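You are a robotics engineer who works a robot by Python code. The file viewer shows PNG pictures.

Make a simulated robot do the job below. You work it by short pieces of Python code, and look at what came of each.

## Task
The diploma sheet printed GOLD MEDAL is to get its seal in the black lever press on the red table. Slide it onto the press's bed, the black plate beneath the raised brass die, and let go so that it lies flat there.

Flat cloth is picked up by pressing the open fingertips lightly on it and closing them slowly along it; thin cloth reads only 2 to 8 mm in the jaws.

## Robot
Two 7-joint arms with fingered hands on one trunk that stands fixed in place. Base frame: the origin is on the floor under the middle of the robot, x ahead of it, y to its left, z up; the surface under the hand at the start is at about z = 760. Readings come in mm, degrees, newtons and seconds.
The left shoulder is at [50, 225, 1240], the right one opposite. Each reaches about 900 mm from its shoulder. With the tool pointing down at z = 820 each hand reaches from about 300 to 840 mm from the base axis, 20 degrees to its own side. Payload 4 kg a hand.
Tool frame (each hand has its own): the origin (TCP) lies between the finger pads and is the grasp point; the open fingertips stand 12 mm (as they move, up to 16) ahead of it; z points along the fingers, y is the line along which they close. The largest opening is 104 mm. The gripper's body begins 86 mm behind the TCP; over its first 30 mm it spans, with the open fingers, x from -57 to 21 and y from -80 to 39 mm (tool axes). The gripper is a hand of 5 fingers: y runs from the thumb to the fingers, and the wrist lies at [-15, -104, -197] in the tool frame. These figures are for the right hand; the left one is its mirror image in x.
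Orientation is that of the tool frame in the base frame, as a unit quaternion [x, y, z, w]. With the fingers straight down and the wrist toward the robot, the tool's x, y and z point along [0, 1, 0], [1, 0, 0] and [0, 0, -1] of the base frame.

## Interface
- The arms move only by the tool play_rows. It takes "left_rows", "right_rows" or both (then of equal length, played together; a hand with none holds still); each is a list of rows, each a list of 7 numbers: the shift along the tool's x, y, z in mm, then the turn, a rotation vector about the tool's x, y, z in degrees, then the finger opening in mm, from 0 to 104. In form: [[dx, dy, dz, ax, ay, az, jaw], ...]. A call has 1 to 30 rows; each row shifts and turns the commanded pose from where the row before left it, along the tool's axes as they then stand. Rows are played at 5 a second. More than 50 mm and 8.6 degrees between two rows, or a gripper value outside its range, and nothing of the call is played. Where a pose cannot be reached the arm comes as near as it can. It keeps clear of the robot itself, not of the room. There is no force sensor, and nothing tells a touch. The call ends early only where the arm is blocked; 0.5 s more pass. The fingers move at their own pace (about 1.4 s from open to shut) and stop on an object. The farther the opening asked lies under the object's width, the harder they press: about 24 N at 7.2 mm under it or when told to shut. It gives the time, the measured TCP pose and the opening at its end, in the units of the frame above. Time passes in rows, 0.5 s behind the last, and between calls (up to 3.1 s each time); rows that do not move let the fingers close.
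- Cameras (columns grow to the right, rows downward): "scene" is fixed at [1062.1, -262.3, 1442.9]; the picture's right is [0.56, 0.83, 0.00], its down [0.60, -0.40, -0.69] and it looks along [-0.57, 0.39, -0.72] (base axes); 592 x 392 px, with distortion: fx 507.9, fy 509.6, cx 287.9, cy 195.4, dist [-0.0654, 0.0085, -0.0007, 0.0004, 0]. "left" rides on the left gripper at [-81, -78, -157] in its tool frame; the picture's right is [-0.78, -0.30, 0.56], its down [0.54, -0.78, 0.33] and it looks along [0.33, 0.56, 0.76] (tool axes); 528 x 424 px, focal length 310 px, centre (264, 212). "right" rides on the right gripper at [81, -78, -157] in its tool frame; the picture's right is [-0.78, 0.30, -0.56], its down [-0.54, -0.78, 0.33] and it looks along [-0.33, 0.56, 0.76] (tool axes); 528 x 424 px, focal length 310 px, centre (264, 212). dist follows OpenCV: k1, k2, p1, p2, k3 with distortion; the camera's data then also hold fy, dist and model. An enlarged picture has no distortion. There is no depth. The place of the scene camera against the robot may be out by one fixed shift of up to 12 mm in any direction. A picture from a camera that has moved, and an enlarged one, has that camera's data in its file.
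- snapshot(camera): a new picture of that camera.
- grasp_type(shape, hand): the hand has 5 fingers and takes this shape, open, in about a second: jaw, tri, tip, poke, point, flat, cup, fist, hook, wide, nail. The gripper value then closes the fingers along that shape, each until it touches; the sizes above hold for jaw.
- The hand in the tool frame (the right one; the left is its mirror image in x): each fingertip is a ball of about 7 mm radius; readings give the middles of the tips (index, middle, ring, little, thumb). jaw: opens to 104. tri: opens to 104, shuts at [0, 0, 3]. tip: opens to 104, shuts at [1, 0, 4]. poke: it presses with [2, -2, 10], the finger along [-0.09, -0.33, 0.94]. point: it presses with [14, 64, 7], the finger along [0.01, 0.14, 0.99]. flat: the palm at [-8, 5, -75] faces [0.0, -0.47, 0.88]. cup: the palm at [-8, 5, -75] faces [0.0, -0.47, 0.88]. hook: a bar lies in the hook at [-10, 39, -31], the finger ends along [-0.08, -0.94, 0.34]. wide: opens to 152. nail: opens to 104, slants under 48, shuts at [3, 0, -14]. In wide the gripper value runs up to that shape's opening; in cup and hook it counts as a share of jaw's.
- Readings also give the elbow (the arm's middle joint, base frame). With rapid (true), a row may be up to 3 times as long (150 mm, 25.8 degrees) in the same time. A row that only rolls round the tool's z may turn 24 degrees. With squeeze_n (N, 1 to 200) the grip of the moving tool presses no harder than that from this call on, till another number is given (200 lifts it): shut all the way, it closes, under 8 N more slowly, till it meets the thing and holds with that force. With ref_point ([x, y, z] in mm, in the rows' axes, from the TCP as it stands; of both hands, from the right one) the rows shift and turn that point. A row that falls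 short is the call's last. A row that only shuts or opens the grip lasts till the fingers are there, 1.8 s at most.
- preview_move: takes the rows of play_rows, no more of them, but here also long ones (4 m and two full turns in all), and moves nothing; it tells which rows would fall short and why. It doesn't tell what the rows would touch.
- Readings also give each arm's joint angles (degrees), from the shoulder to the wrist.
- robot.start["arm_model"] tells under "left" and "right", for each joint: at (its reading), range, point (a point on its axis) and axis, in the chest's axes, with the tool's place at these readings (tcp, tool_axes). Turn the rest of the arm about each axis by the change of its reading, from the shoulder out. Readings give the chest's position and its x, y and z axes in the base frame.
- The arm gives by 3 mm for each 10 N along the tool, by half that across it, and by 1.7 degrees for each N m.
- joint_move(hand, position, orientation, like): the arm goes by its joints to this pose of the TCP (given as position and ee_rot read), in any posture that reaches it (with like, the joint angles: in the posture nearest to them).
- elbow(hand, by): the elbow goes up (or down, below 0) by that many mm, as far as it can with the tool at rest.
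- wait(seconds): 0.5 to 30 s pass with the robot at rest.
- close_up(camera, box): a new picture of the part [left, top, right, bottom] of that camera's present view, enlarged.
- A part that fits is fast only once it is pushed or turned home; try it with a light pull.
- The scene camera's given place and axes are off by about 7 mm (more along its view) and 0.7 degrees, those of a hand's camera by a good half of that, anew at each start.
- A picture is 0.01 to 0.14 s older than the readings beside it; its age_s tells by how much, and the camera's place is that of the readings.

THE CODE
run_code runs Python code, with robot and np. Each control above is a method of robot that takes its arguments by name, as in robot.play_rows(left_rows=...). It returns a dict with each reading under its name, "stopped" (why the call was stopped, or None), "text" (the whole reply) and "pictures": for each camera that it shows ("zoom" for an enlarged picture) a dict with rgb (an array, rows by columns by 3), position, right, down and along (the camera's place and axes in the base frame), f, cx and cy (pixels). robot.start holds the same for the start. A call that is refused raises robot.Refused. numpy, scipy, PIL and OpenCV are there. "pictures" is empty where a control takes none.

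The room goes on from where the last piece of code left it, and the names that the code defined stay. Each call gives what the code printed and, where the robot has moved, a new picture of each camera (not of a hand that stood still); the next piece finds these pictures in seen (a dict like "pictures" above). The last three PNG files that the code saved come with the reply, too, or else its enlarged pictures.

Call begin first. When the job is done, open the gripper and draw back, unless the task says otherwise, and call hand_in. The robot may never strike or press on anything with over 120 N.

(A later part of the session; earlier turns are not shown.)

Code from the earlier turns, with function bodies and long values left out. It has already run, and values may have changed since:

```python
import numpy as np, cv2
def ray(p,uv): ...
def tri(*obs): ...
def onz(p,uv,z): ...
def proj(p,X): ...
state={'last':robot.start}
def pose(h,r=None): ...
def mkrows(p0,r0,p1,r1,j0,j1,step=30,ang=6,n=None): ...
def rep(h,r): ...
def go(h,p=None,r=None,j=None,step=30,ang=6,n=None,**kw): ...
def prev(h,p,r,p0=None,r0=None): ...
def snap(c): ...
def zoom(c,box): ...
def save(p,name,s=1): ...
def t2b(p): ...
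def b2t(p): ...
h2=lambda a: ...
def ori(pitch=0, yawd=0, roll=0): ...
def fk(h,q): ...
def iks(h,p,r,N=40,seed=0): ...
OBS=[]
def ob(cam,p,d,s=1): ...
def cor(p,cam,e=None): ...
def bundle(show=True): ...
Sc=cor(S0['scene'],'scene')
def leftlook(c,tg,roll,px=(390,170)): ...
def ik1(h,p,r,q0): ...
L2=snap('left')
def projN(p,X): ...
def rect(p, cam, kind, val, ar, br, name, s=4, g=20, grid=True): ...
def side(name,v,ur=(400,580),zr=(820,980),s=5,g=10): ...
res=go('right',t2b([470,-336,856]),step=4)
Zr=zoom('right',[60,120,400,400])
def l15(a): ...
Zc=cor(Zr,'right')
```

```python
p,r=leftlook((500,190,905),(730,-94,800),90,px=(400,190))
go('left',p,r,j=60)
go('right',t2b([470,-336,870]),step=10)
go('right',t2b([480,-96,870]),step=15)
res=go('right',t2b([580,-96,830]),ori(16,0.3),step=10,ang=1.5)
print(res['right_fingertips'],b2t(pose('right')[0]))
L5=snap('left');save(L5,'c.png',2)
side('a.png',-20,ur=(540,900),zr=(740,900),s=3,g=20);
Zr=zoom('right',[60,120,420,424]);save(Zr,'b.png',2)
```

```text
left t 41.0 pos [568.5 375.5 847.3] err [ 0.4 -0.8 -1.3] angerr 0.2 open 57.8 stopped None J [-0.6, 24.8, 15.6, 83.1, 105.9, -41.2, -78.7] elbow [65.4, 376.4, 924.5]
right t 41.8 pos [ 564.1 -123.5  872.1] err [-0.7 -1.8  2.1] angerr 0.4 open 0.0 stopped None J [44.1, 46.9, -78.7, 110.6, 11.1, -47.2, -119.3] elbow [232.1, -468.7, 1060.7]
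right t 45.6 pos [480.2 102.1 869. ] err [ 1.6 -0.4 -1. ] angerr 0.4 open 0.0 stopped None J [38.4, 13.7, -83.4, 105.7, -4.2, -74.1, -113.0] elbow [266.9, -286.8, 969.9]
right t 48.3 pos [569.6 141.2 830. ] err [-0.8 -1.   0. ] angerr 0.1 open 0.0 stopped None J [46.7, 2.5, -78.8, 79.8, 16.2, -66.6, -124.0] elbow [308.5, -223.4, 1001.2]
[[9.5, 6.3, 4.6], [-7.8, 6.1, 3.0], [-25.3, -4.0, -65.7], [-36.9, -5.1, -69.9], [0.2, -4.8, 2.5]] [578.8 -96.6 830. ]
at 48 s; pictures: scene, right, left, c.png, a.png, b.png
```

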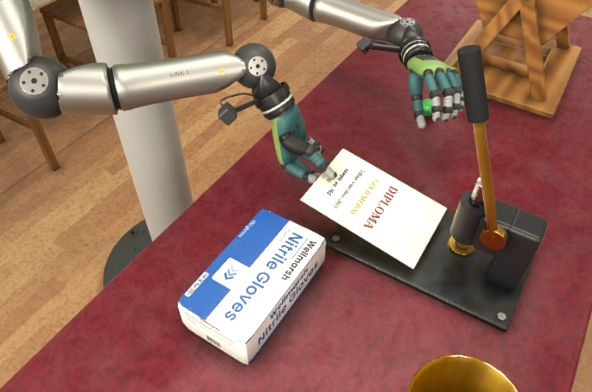

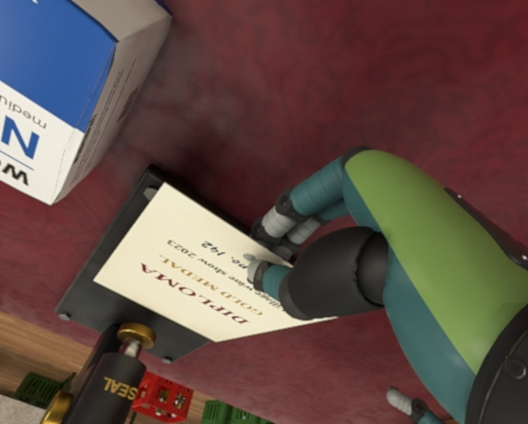

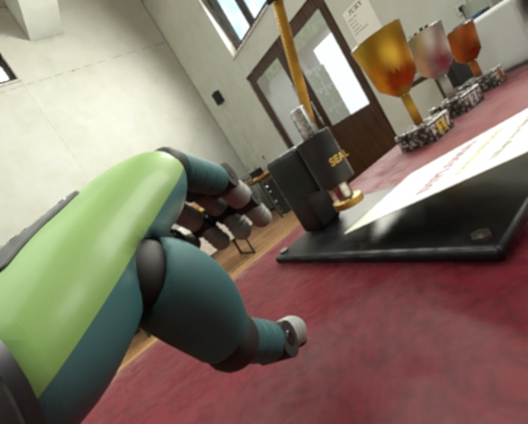

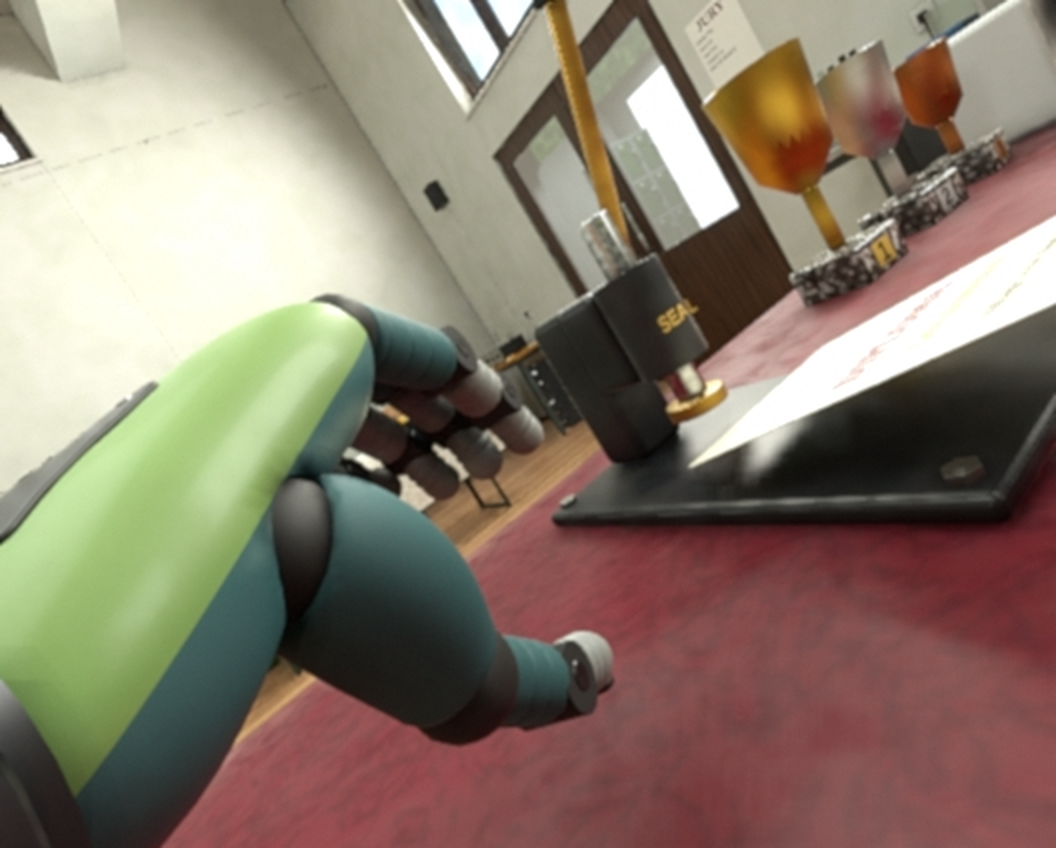

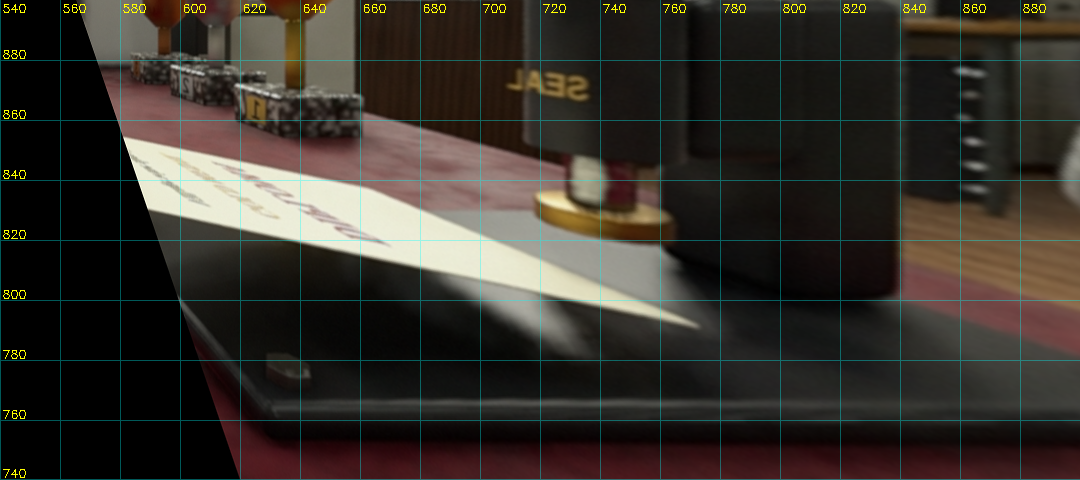

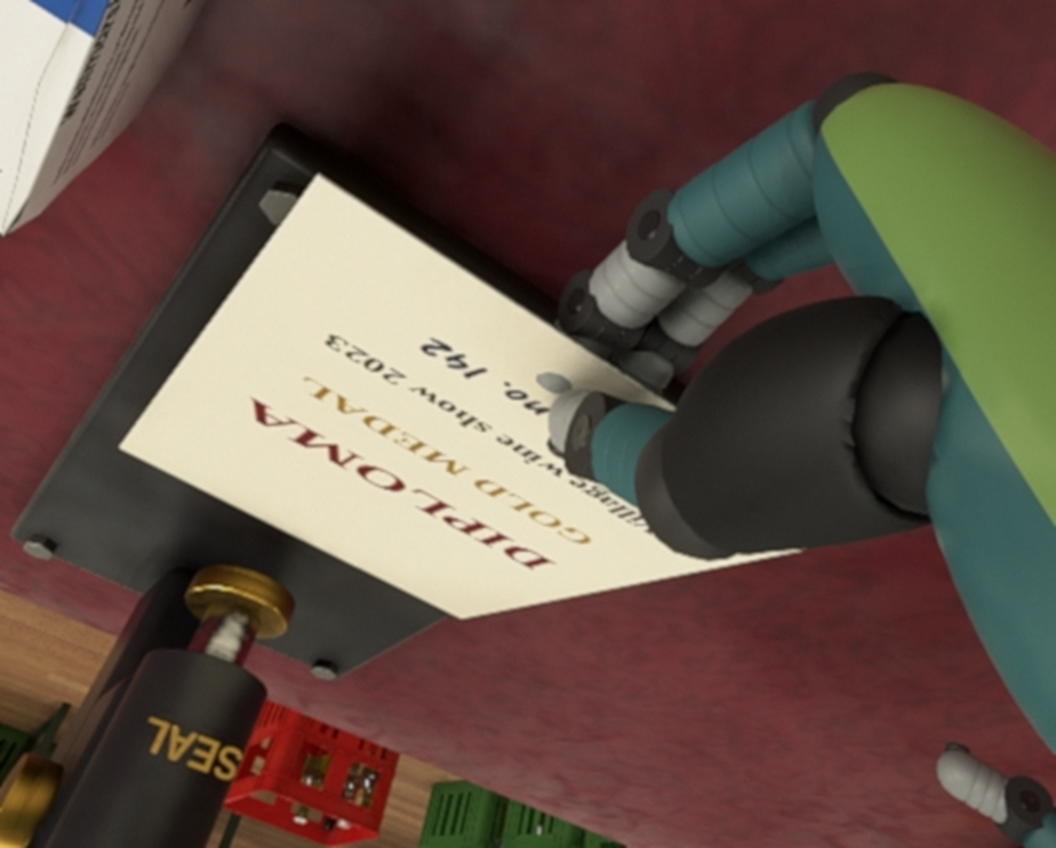

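```python
ZL5=zoom('left',[270,150,420,270]);save(ZL5,'a.png',2)
ZS5=zoom('scene',[290,130,560,340]);save(ZS5,'b.png',2)
ZR5=Zr
```

```text
at 48 s; pictures: a.png, b.png
```

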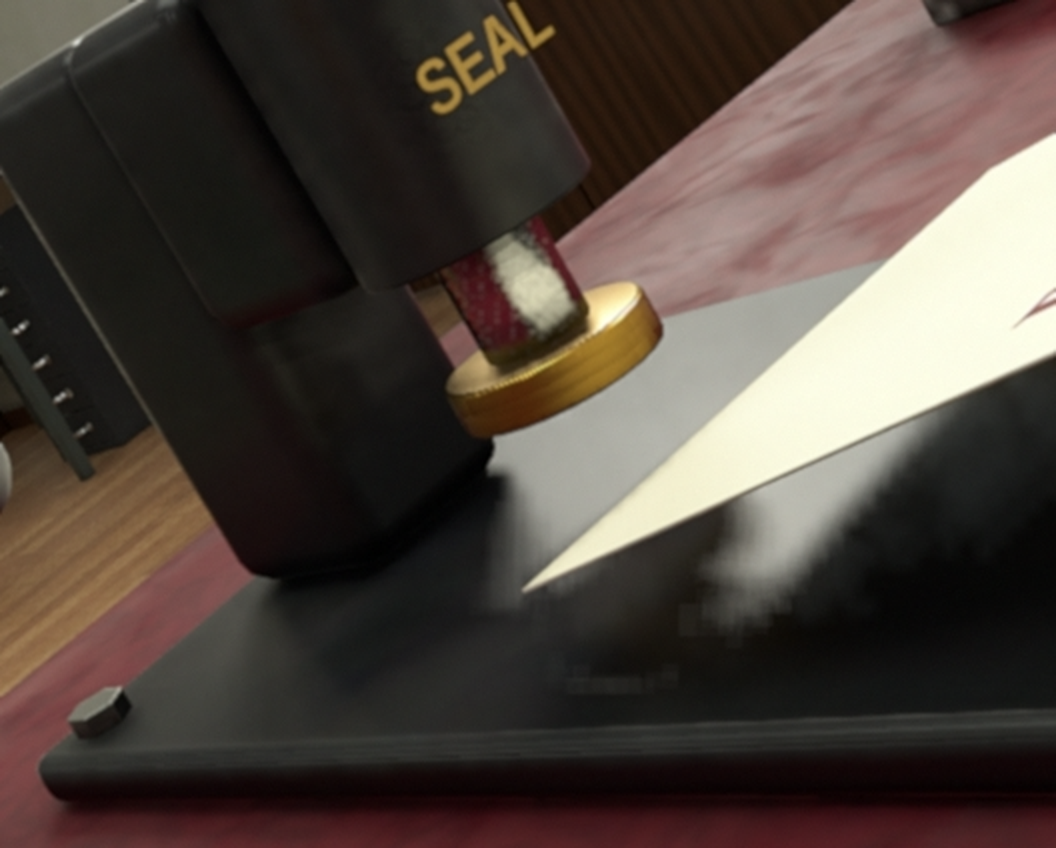

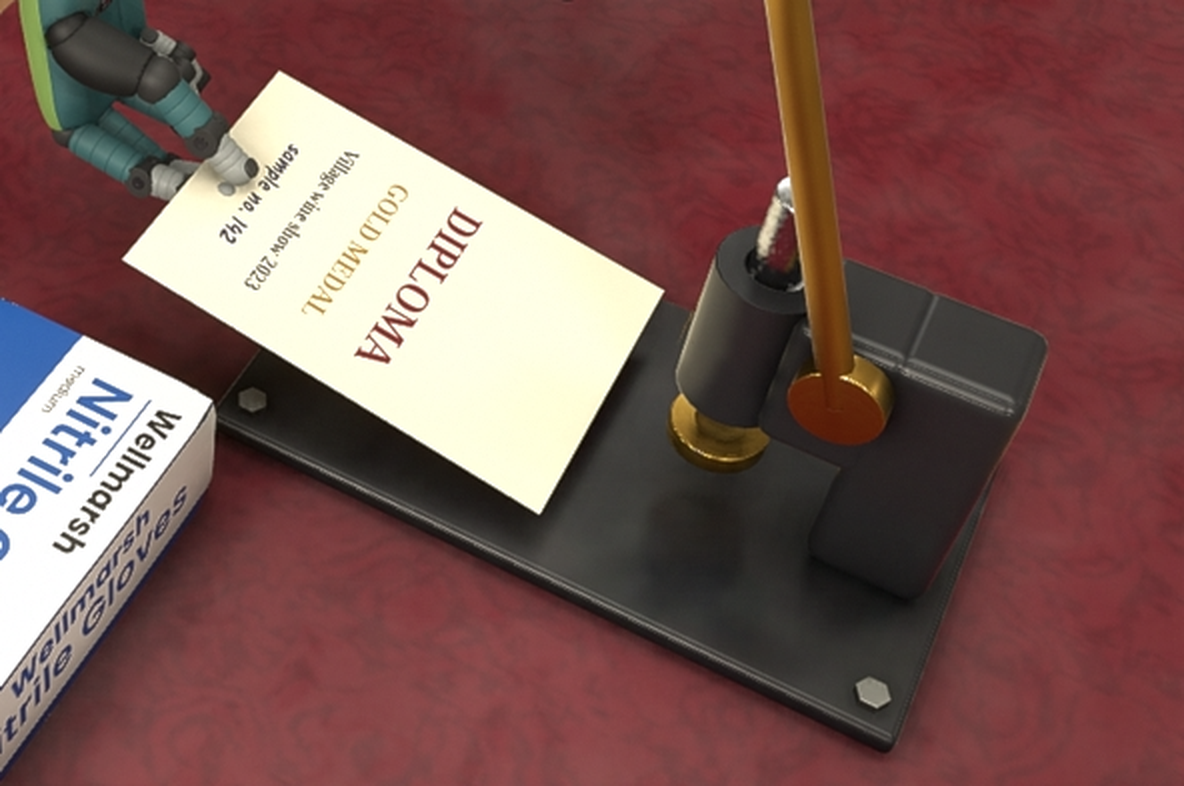

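```python
ob('left',ZL5,dict(hTL=(521,592),hTR=(990,169),bFL=(98,705),dieB=(567,381)),2)
ob('left',L5,dict(bNL=(962,466)),2)
ob('scene',ZS5,dict(hTL=(664,291),hTR=(541,514),hBL=(279,71),hBR=(122,259),bNR=(252,398),bFR=(874,691)),2)
ob('right',ZR5,dict(hTL=(464,618),hTR=(119,447),hBR=(318,174),hBL=(803,550),bFR=(37,550),bFL=(323,672),dieB=(243,596)),2)
OBS[:]=[o for o in OBS if not(o[2]=='hBL' and o[0]=='right')]
OBS[:]=[o for o in OBS if o[2]!='hBL']
P=bundle()
pR,rR=pose('right');print(b2t(pR))
for k in('hTL','hTR','hBR'):print(k,'tool',rR.inv().apply(P[k]-pR))
for uv in[(215,558)]:pass
Zs=cor(ZS5,'scene');Zl=cor(ZL5,'left')
print('column foot scene',b2t(onz(Zs,h2((812,552)),773.5)),b2t(onz(Zs,h2((912,597)),773.5)))
print('column foot left',b2t(onz(Zl,h2((372,568)),773.5)),b2t(onz(Zl,h2((492,470)),773.5)),b2t(onz(Zl,h2((262,576)),773.5)))
im=np.ascontiguousarray(ZL5['rgb']).astype(np.uint8).copy();im=cv2.resize(im,None,fx=2,fy=2,interpolation=cv2.INTER_CUBIC)
for zz,col in[(795,(0,255,0)),(803,(0,255,255))]:
    for a in np.linspace(0,6.283,40):
        uv=proj(Zl,t2b([821.5+20.5*np.cos(a),-94+20.5*np.sin(a),zz]))*2+.5;cv2.circle(im,(int(uv[0]),int(uv[1])),1,col,-1)
save(im,'a.png')
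```

```text
rms 0.7133173095098593 {'scene': [-1.98, 7.92, 2.98, 0.48, -0.7, 0.19], 'left': [-0.08, 2.94, 5.04, 0.06, -0.57, 0.49], 'right': [0.28, 3.4, -2.02, -0.18, -0.19, 0.1]}
BL [ 455.7 -262.1  827.1]
BR [ 455.9 -411.   826.1]
TL [ 667.2 -262.1  827.6]
TR [ 667.7 -411.5  826.6]
bFL [917.5 -18.7 778.1]
bFR [ 918.2 -170.   777.3]
bNL [635.6 -20.  777.9]
bNR [ 636.6 -170.2  777.4]
die [821.1 -95.1 803.3]
dieB [823.3 -94.5 797.6]
hBR [ 566.2 -170.3  831.4]
hTL [771.6 -18.7 792.4]
hTR [ 774.3 -168.3  789.1]
ram [821.4 -95.4 940.7]
xFL [ 640.1 -216.6  825.9]
xNL [ 524.8 -216.7  822.6]
[578.8 -96.6 830. ]
hTL tool [-77.  -17.5 196. ]
hTR tool [ 72.6 -14.8 198.8]
hBR tool [ 73.6   2.3 -12.9]
column foot scene [ 876.9 -113.4  773.5] [ 918.9 -113.4  773.5]
column foot left [880.3 -73.  773.5] [ 877.2 -111.9  773.5] [926.6 -77.6 773.5]
at 48 s; pictures: a.png
```

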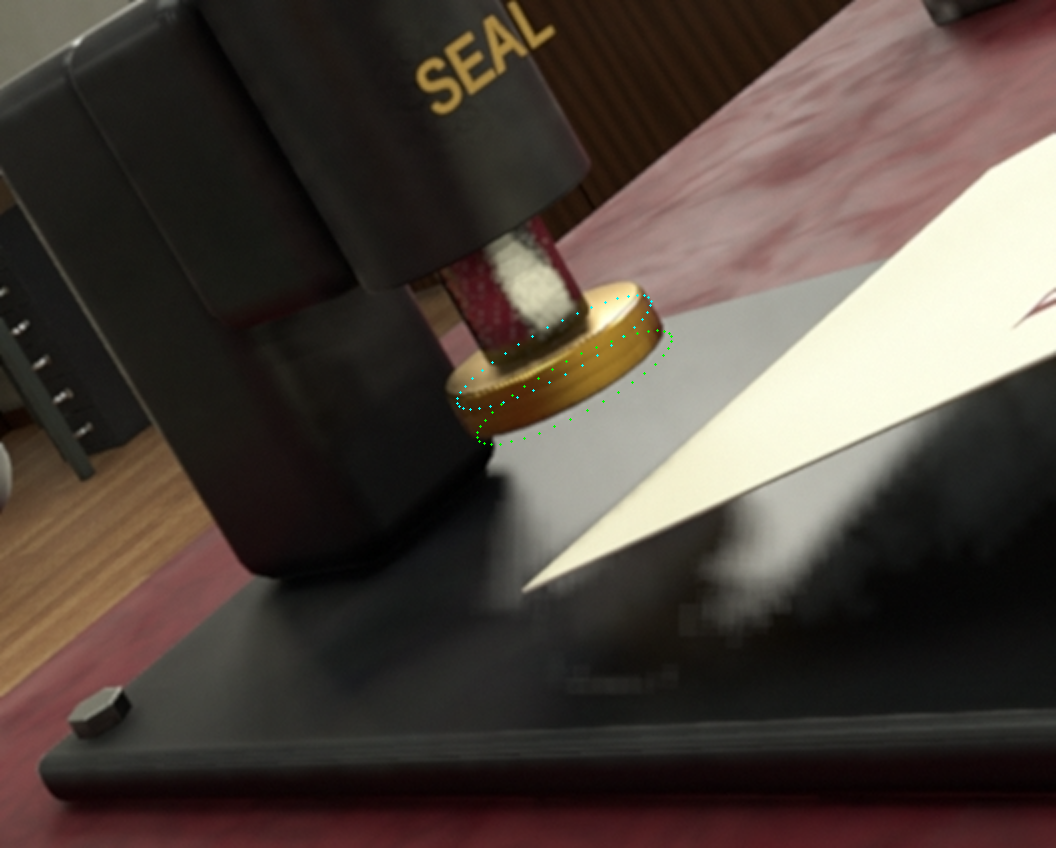

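```python
rI=ori(16,-0.2,-1.2)
go('right',t2b([585,-95.3,817.5]),rI,step=4)
res=go('right',t2b([650,-95.3,817.5]),rI,step=5)
print(res['right_fingertips'],b2t(pose('right')[0]))
ZL6=zoom('left',[270,150,420,270]);save(ZL6,'a.png',2)
ZS6=zoom('scene',[290,130,560,340]);save(ZS6,'b.png',2)
ZR6=zoom('right',[60,120,420,424]);save(ZR6,'c.png',2)
```

```text
right t 49.5 pos [573.9 143.8 816.4] err [-0.8 -1.1 -1.1] angerr 0.1 open 0.0 stopped None J [46.4, 1.4, -79.6, 76.7, 15.0, -65.0, -123.9] elbow [306.7, -213.7, 1003.9]
right t 52.7 pos [636.1 170.6 815.7] err [ 1.7 -0.1 -1.8] angerr 0.2 open 0.0 stopped None J [54.2, -6.6, -83.3, 57.8, 23.8, -55.4, -126.4] elbow [331.6, -166.1, 1042.0]
[[9.5, 6.3, 4.6], [-7.8, 6.1, 3.0], [-25.3, -4.0, -65.7], [-36.9, -5.1, -69.9], [0.2, -4.8, 2.5]] [651.5 -96.1 815.7]
at 53 s; pictures: scene, right, a.png, b.png, c.png
```

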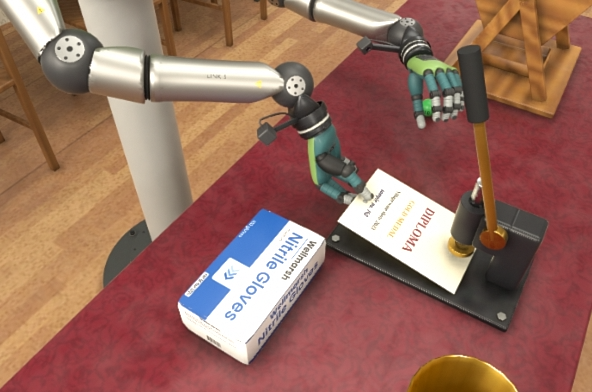

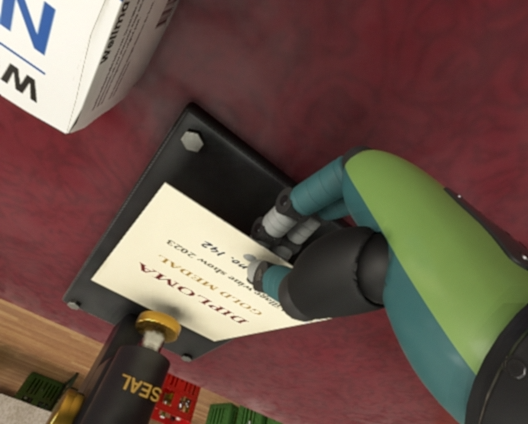

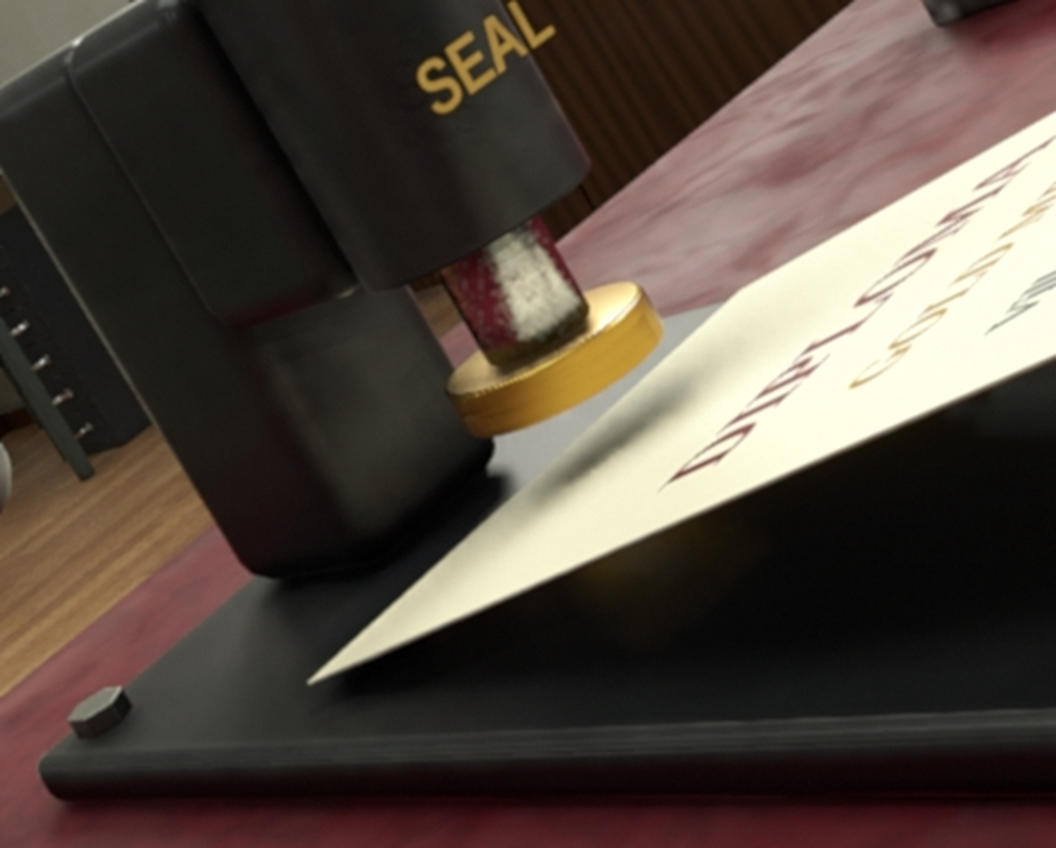

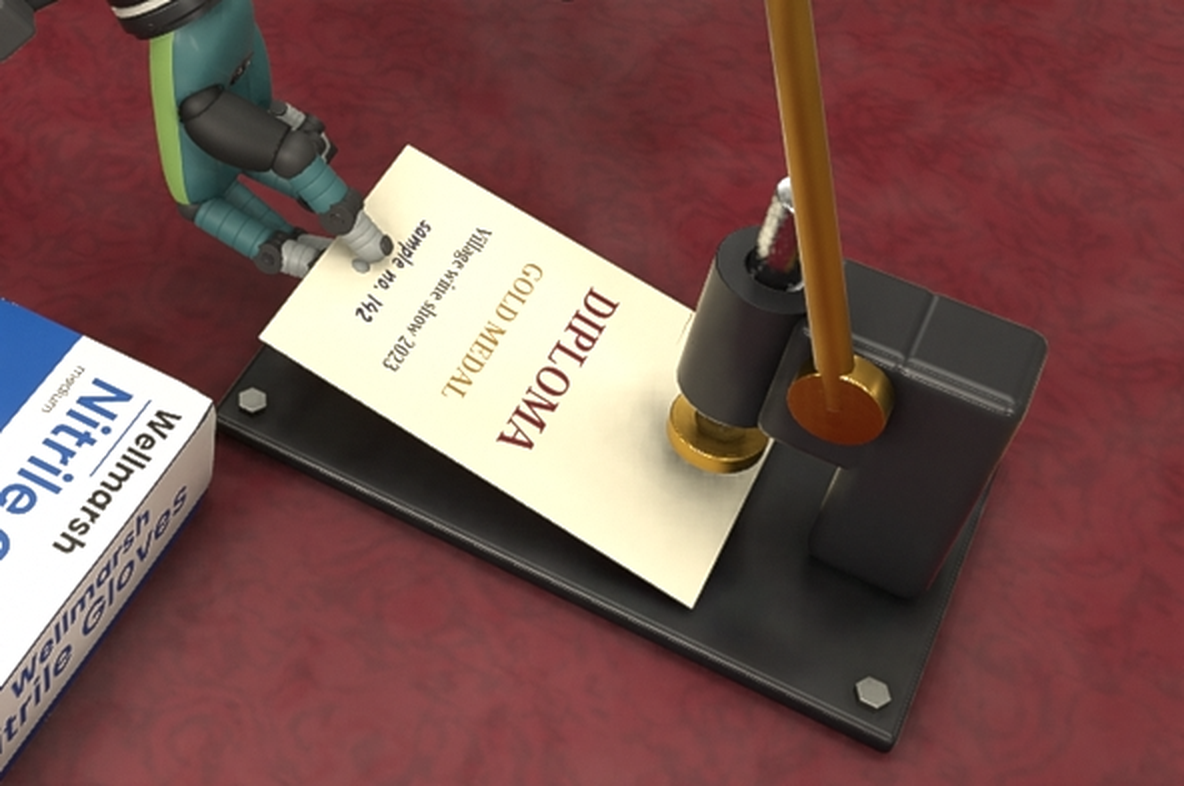

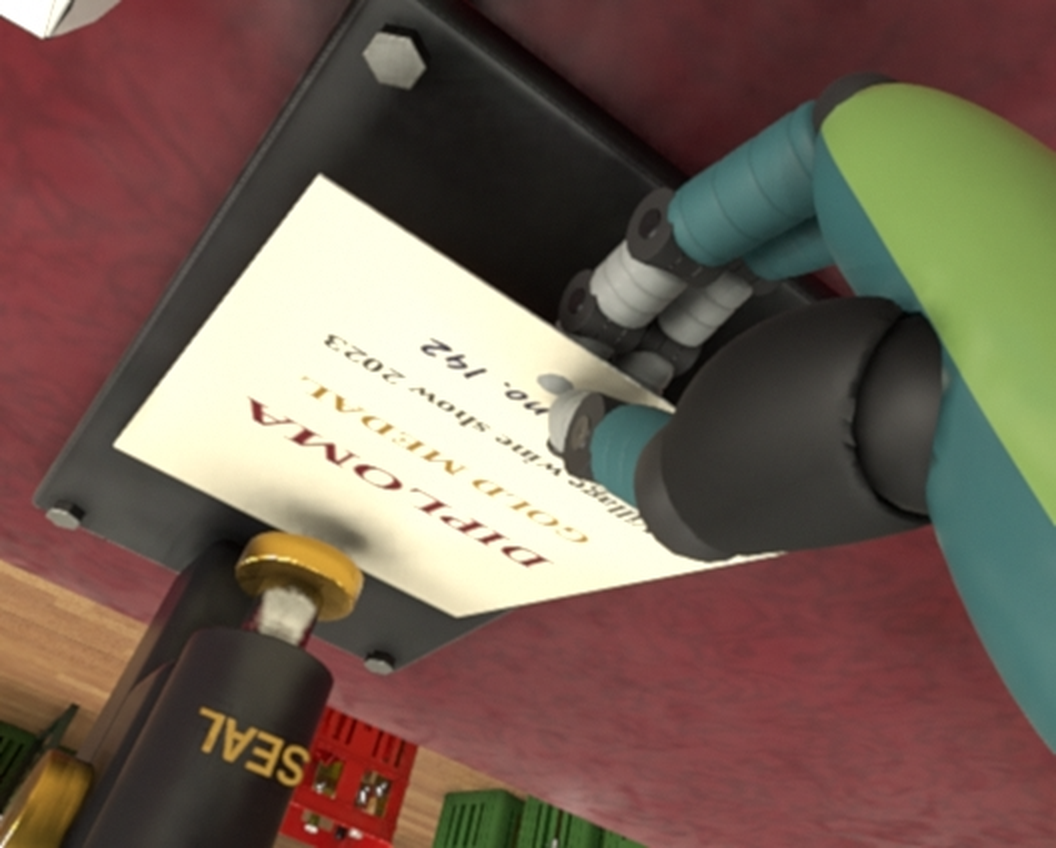

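```python
Zs=cor(ZS6,'scene');Zl=cor(ZL6,'left');Zr=cor(ZR6,'right')
for n,o in dict(TL=[(Zl,(307,683)),(Zr,(458,617))],TR=[(Zl,(738,291)),(Zr,(113,444)),(Zs,(693,608))],BR=[(Zr,(320,174)),(Zs,(259,337))],bNR=[(Zr,(395,57)),(Zs,(252,398))]).items():
    X,e=tri(*[(p,h2(uv)) for p,uv in o]);print(n,b2t(X),e)
print('BL',b2t(onz(Zs,h2((408,145)),818.5)))
rect(ZL6,'left','v',-20,(740,930),(750,830),'a.png',s=5.5,g=10);
rect(ZS6,'scene','z',774,(-210,20),(600,950),'b.png',s=2.6,g=20);
```

```text
TL [843.8 -21.3 777.5] [0.1 0.1]
TR [ 844.7 -170.7  777.8] [1.2 1.  0.5]
BR [ 636.4 -169.5  819.8] [0.1 0.1]
bNR [ 635.4 -169.9  777.3] [0.5 0.5]
BL [636.6 -20.1 818.5]
at 53 s; pictures: a.png, b.png
```

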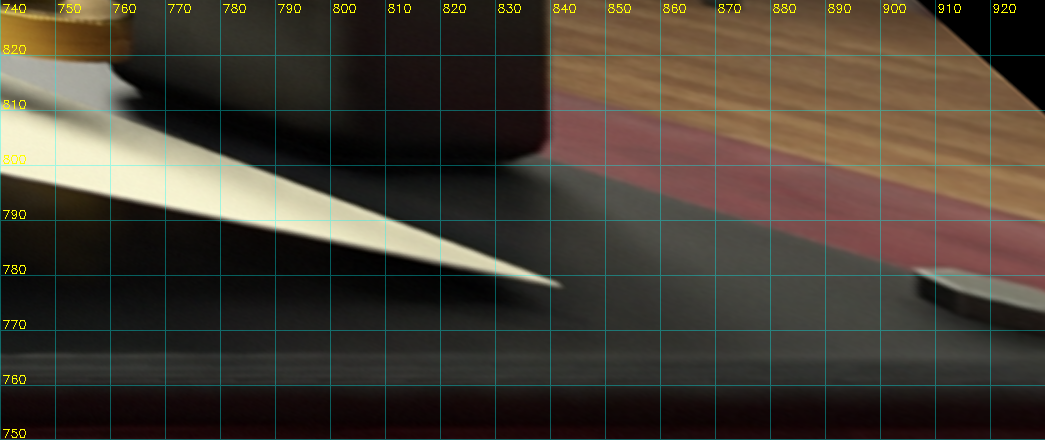

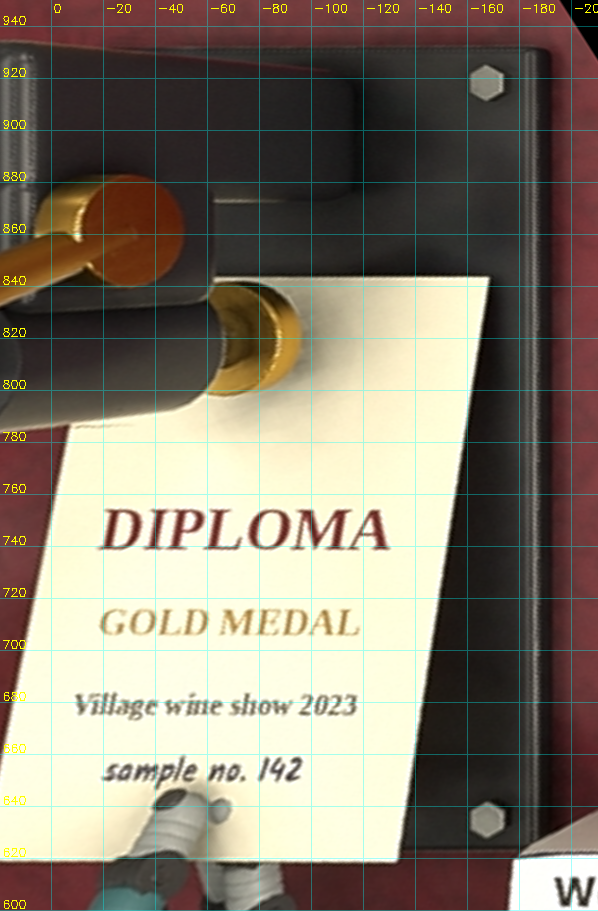

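```python
res=go('right',t2b([670,-94.8,817]),rI,step=4)
res=go('right',t2b([670,-94.8,814.5]),rI,n=2)
print(res['right_fingertips'],b2t(pose('right')[0]))
for pt,zz in[(24,808),(28,804),(32,801),(36,799)]:
    print(pt,prev('right',t2b([670,-95,zz]),ori(pt,-0.2,-1.2)).split('\n')[0])
def meas():
    ZL=zoom('left',[270,150,420,270]);ZS=zoom('scene',[290,130,560,340]);ZR=zoom('right',[60,120,420,424])
    return ZL,ZS,ZR
ZL7,ZS7,ZR7=meas()
rect(ZS7,'scene','z',774,(-210,20),(600,950),'b.png',s=2.6,g=20);save(ZL7,'a.png',2);save(ZR7,'c.png',2)
```

```text
right t 54.2 pos [652.  179.  815.2] err [-0.5 -0.1 -1.8] angerr 0.2 open 0.0 stopped None J [55.3, -10.2, -82.7, 50.2, 25.8, -52.1, -129.2] elbow [332.9, -143.8, 1048.6]
right t 55.0 pos [651.9 178.3 813.1] err [-0.6 -0.8 -1.4] angerr 0.2 open 0.0 stopped None J [55.1, -10.2, -82.8, 50.0, 25.7, -51.8, -129.2] elbow [331.3, -144.2, 1048.1]
[[9.5, 6.3, 4.6], [-7.8, 6.1, 3.0], [-25.3, -4.0, -65.7], [-36.9, -5.1, -69.9], [0.2, -4.8, 2.5]] [669.1 -95.3 813.1]
24 every row is in reach
28 every row is in reach
32 every row is in reach
36 right hand would fall short: row 3 (row 3: the arm would meet the robot's body; short by 3.0 mm and 4.0 degrees; no clear posture reaches the last pose from here; it does with the tool turned by [12.0, -27.0, 0.0] degrees about the base axes)
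at 55 s; pictures: scene, right, b.png, a.png, c.png
```

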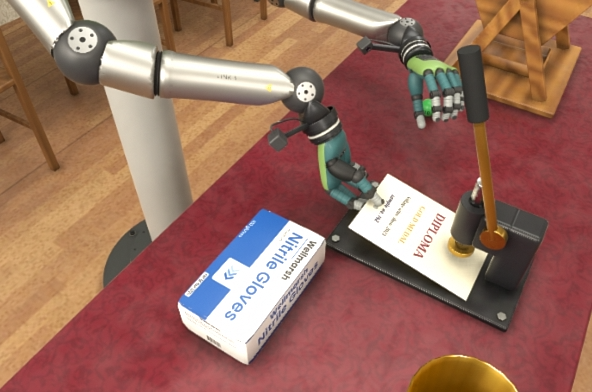

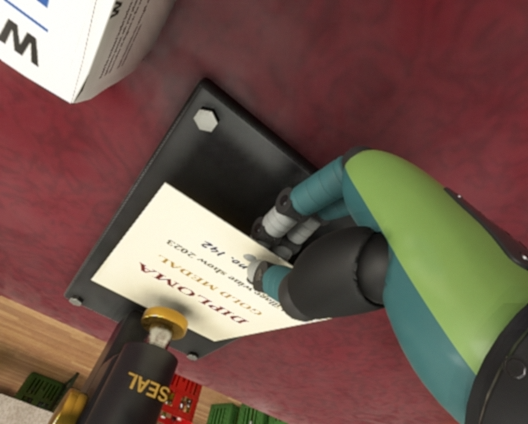

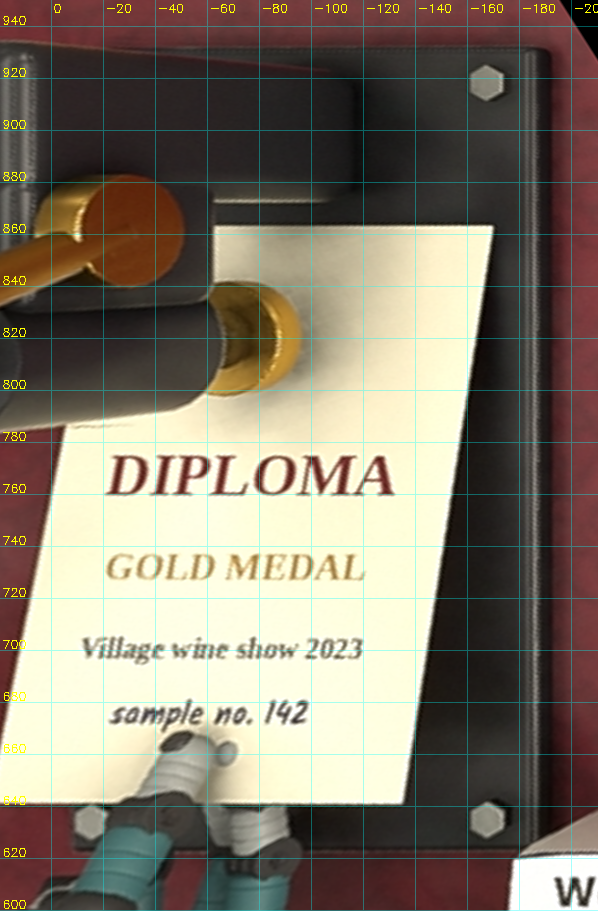

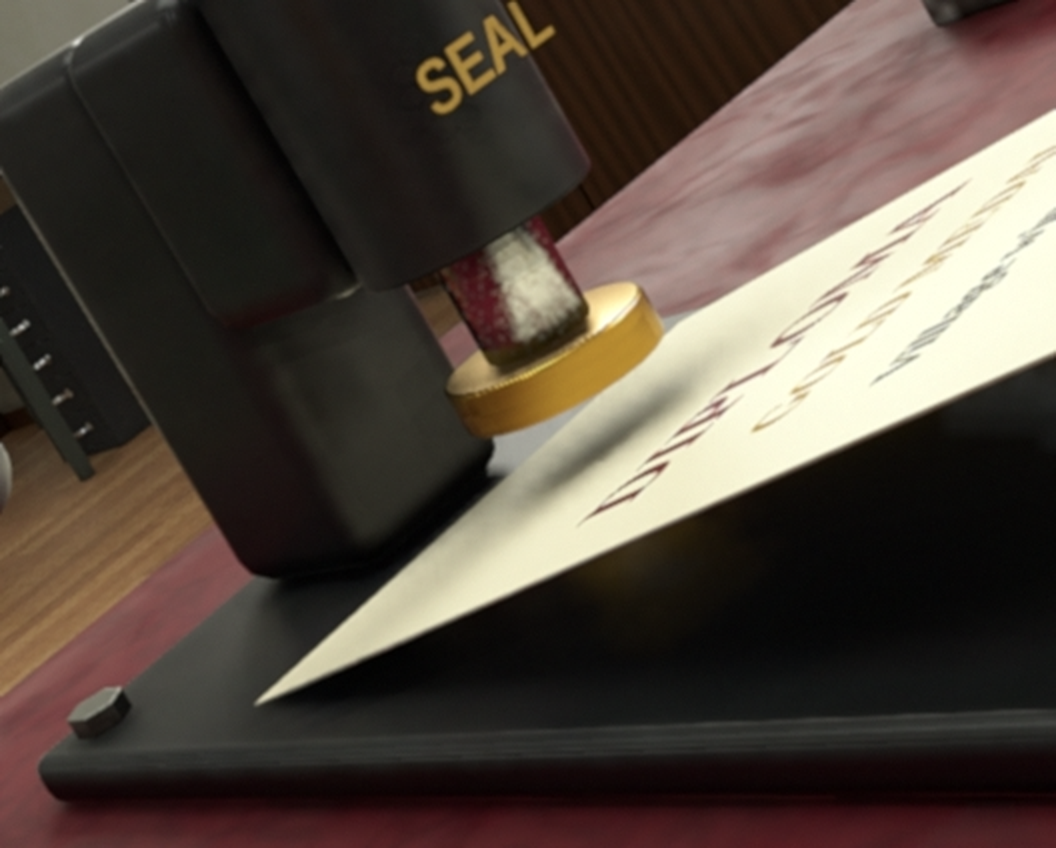

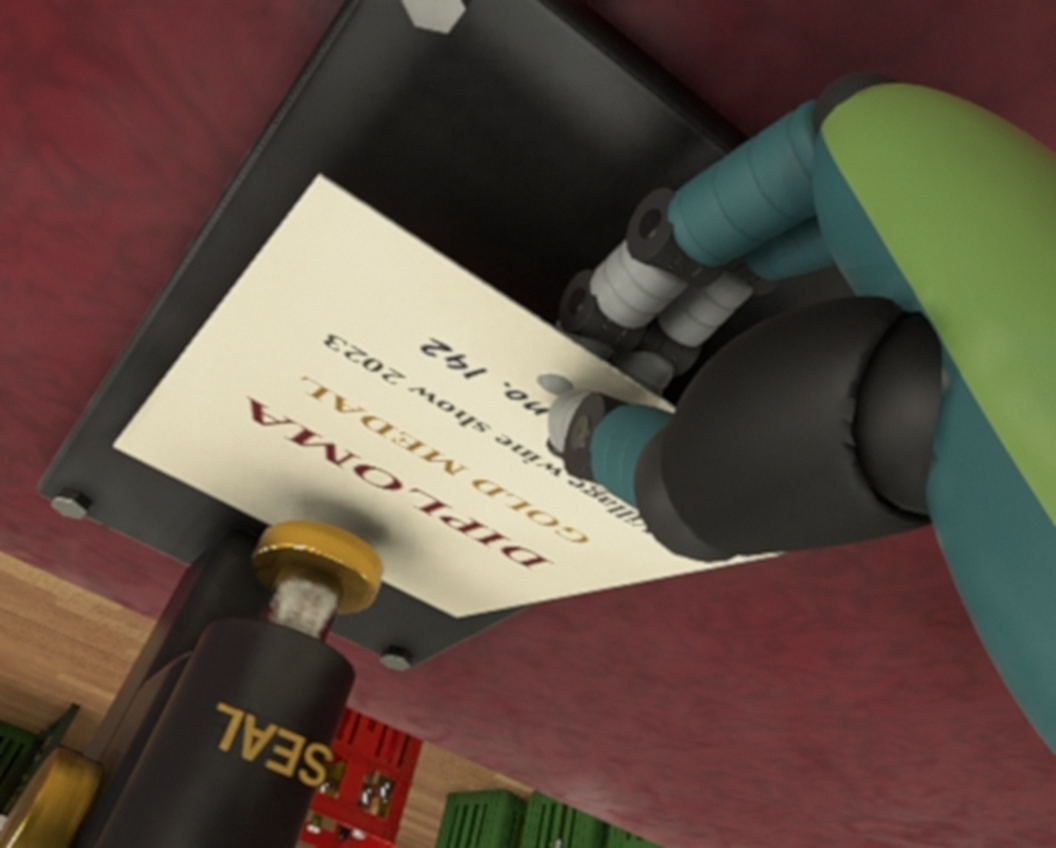

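```python
res=go('right',t2b([670,-94.8,815]),rI,j=6,n=3)
print(res['right_fingertips'],b2t(pose('right')[0]))
res=go('right',t2b([669.5,-94.8,806.5]),ori(29,-0.2,-1.2),n=10)
print(res['right_fingertips'],b2t(pose('right')[0]))
ZL8,ZS8,ZR8=meas()
rect(ZS8,'scene','z',774,(-210,20),(600,950),'b.png',s=2.6,g=20);save(ZR8,'c.png',2)
side('a.png',-90,ur=(600,800),zr=(750,870));
```

```text
right t 56.5 pos [651.4 177.8 812.9] err [-1.1 -1.3 -2.1] angerr 0.1 open 5.6 stopped None J [55.1, -10.1, -82.8, 50.2, 25.7, -52.0, -129.2] elbow [331.3, -144.2, 1048.1]
[[8.6, 8.8, 3.9], [-7.8, 9.1, 3.9], [-25.0, -5.9, -63.0], [-36.0, -7.2, -67.4], [-0.4, -8.6, 2.5]] [668.4 -95.5 812.9]
right t 58.9 pos [650.4 176.2 805.7] err [-1.7 -2.7 -0.8] angerr 0.3 open 7.0 stopped None J [60.1, -16.2, -82.8, 37.7, 44.3, -57.9, -142.4] elbow [337.8, -108.0, 1078.2]
[[9.1, 10.3, 4.2], [-7.8, 9.9, 4.7], [-24.8, -6.8, -56.2], [-37.1, -8.8, -61.6], [-0.2, -9.9, 1.7]] [666.9 -96.6 805.7]
at 59 s; pictures: scene, right, b.png, c.png, a.png
```

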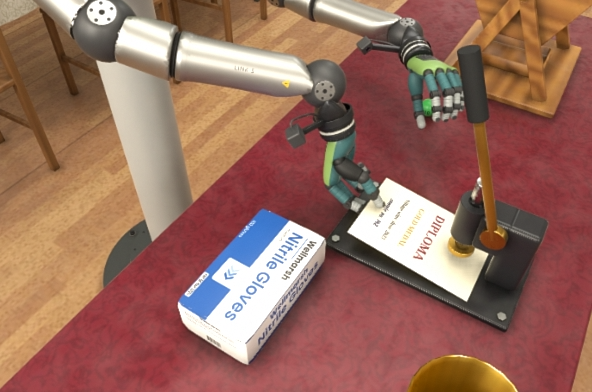

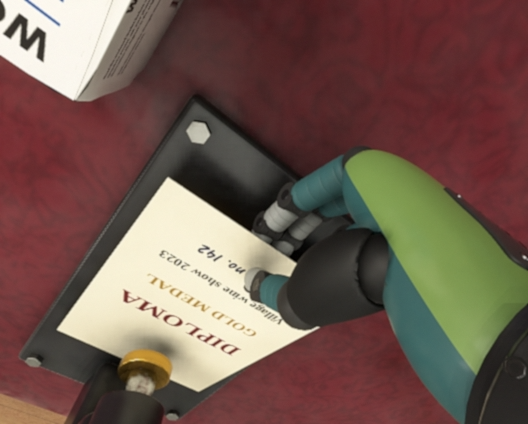

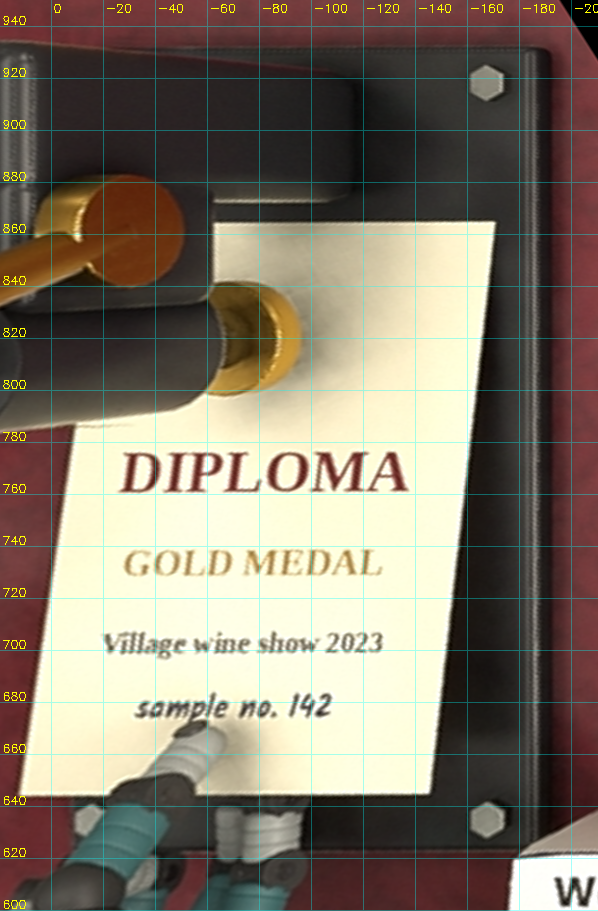

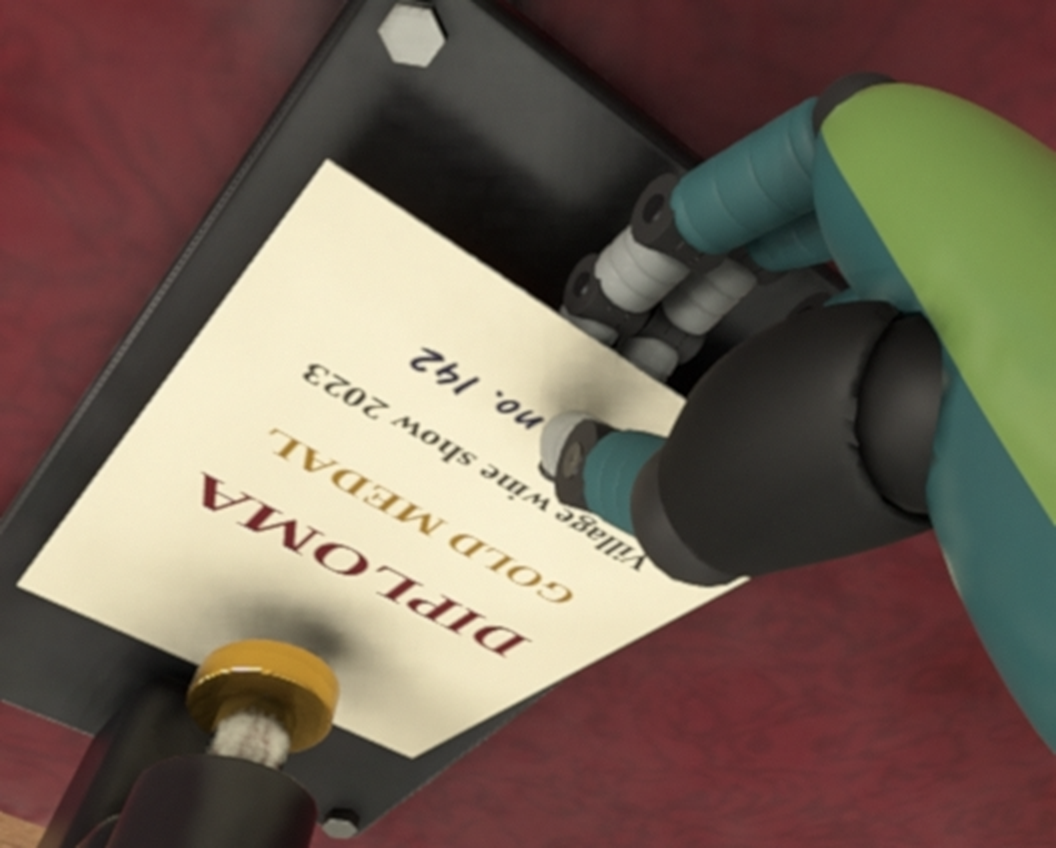

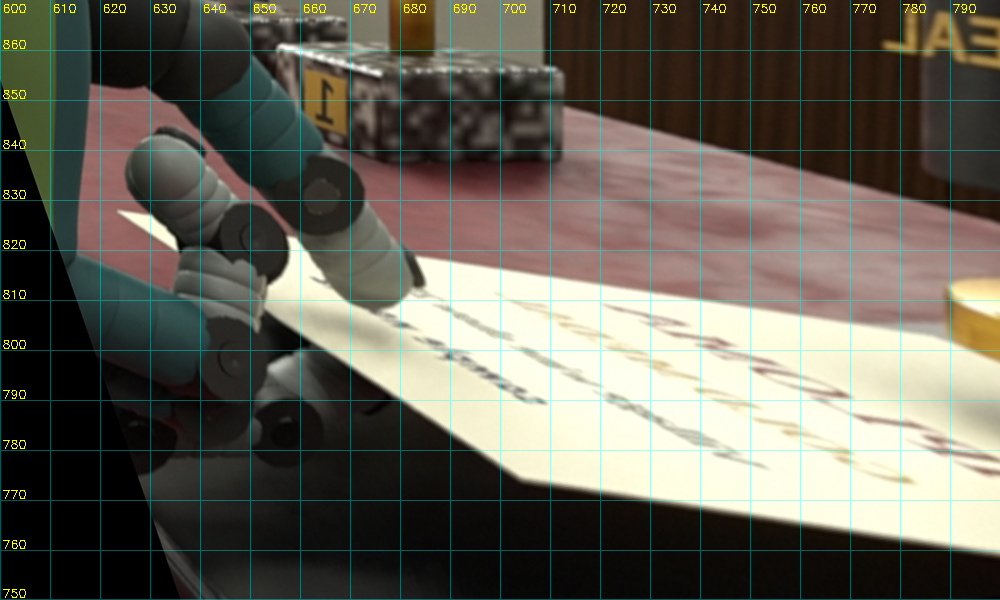

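```python
res=go('right',t2b([664.5,-94.8,807]),n=2)
print(res['right_fingertips'],b2t(pose('right')[0]))
ZL9,ZS9,ZR9=meas()
def lead(ZS):
    im=rect(ZS,'scene','z',774,(-165,-125),(830,900),'tmp.png',s=5,grid=False)
    g=im[20:,40:160].mean((1,2));i=np.argmax(g>150)+20;return 900-i/5
print(lead(ZS7),lead(ZS8),lead(ZS9))
rect(ZS9,'scene','z',774,(-210,20),(600,950),'b.png',s=2.6,g=20);save(ZR9,'c.png',2)
```

```text
right t 59.5 pos [647.2 175.6 806.3] err [-0.3 -1.3 -0.7] angerr 0.2 open 7.0 stopped None J [59.9, -15.1, -83.0, 40.2, 43.7, -58.6, -141.1] elbow [339.8, -113.8, 1077.8]
[[9.1, 10.3, 4.2], [-7.8, 9.9, 4.7], [-24.8, -6.8, -56.2], [-37.1, -8.8, -61.6], [-0.2, -9.9, 1.7]] [663.7 -95.9 806.3]
863.2 864.6 864.2
at 60 s; pictures: scene, right, tmp.png, b.png, c.png
```

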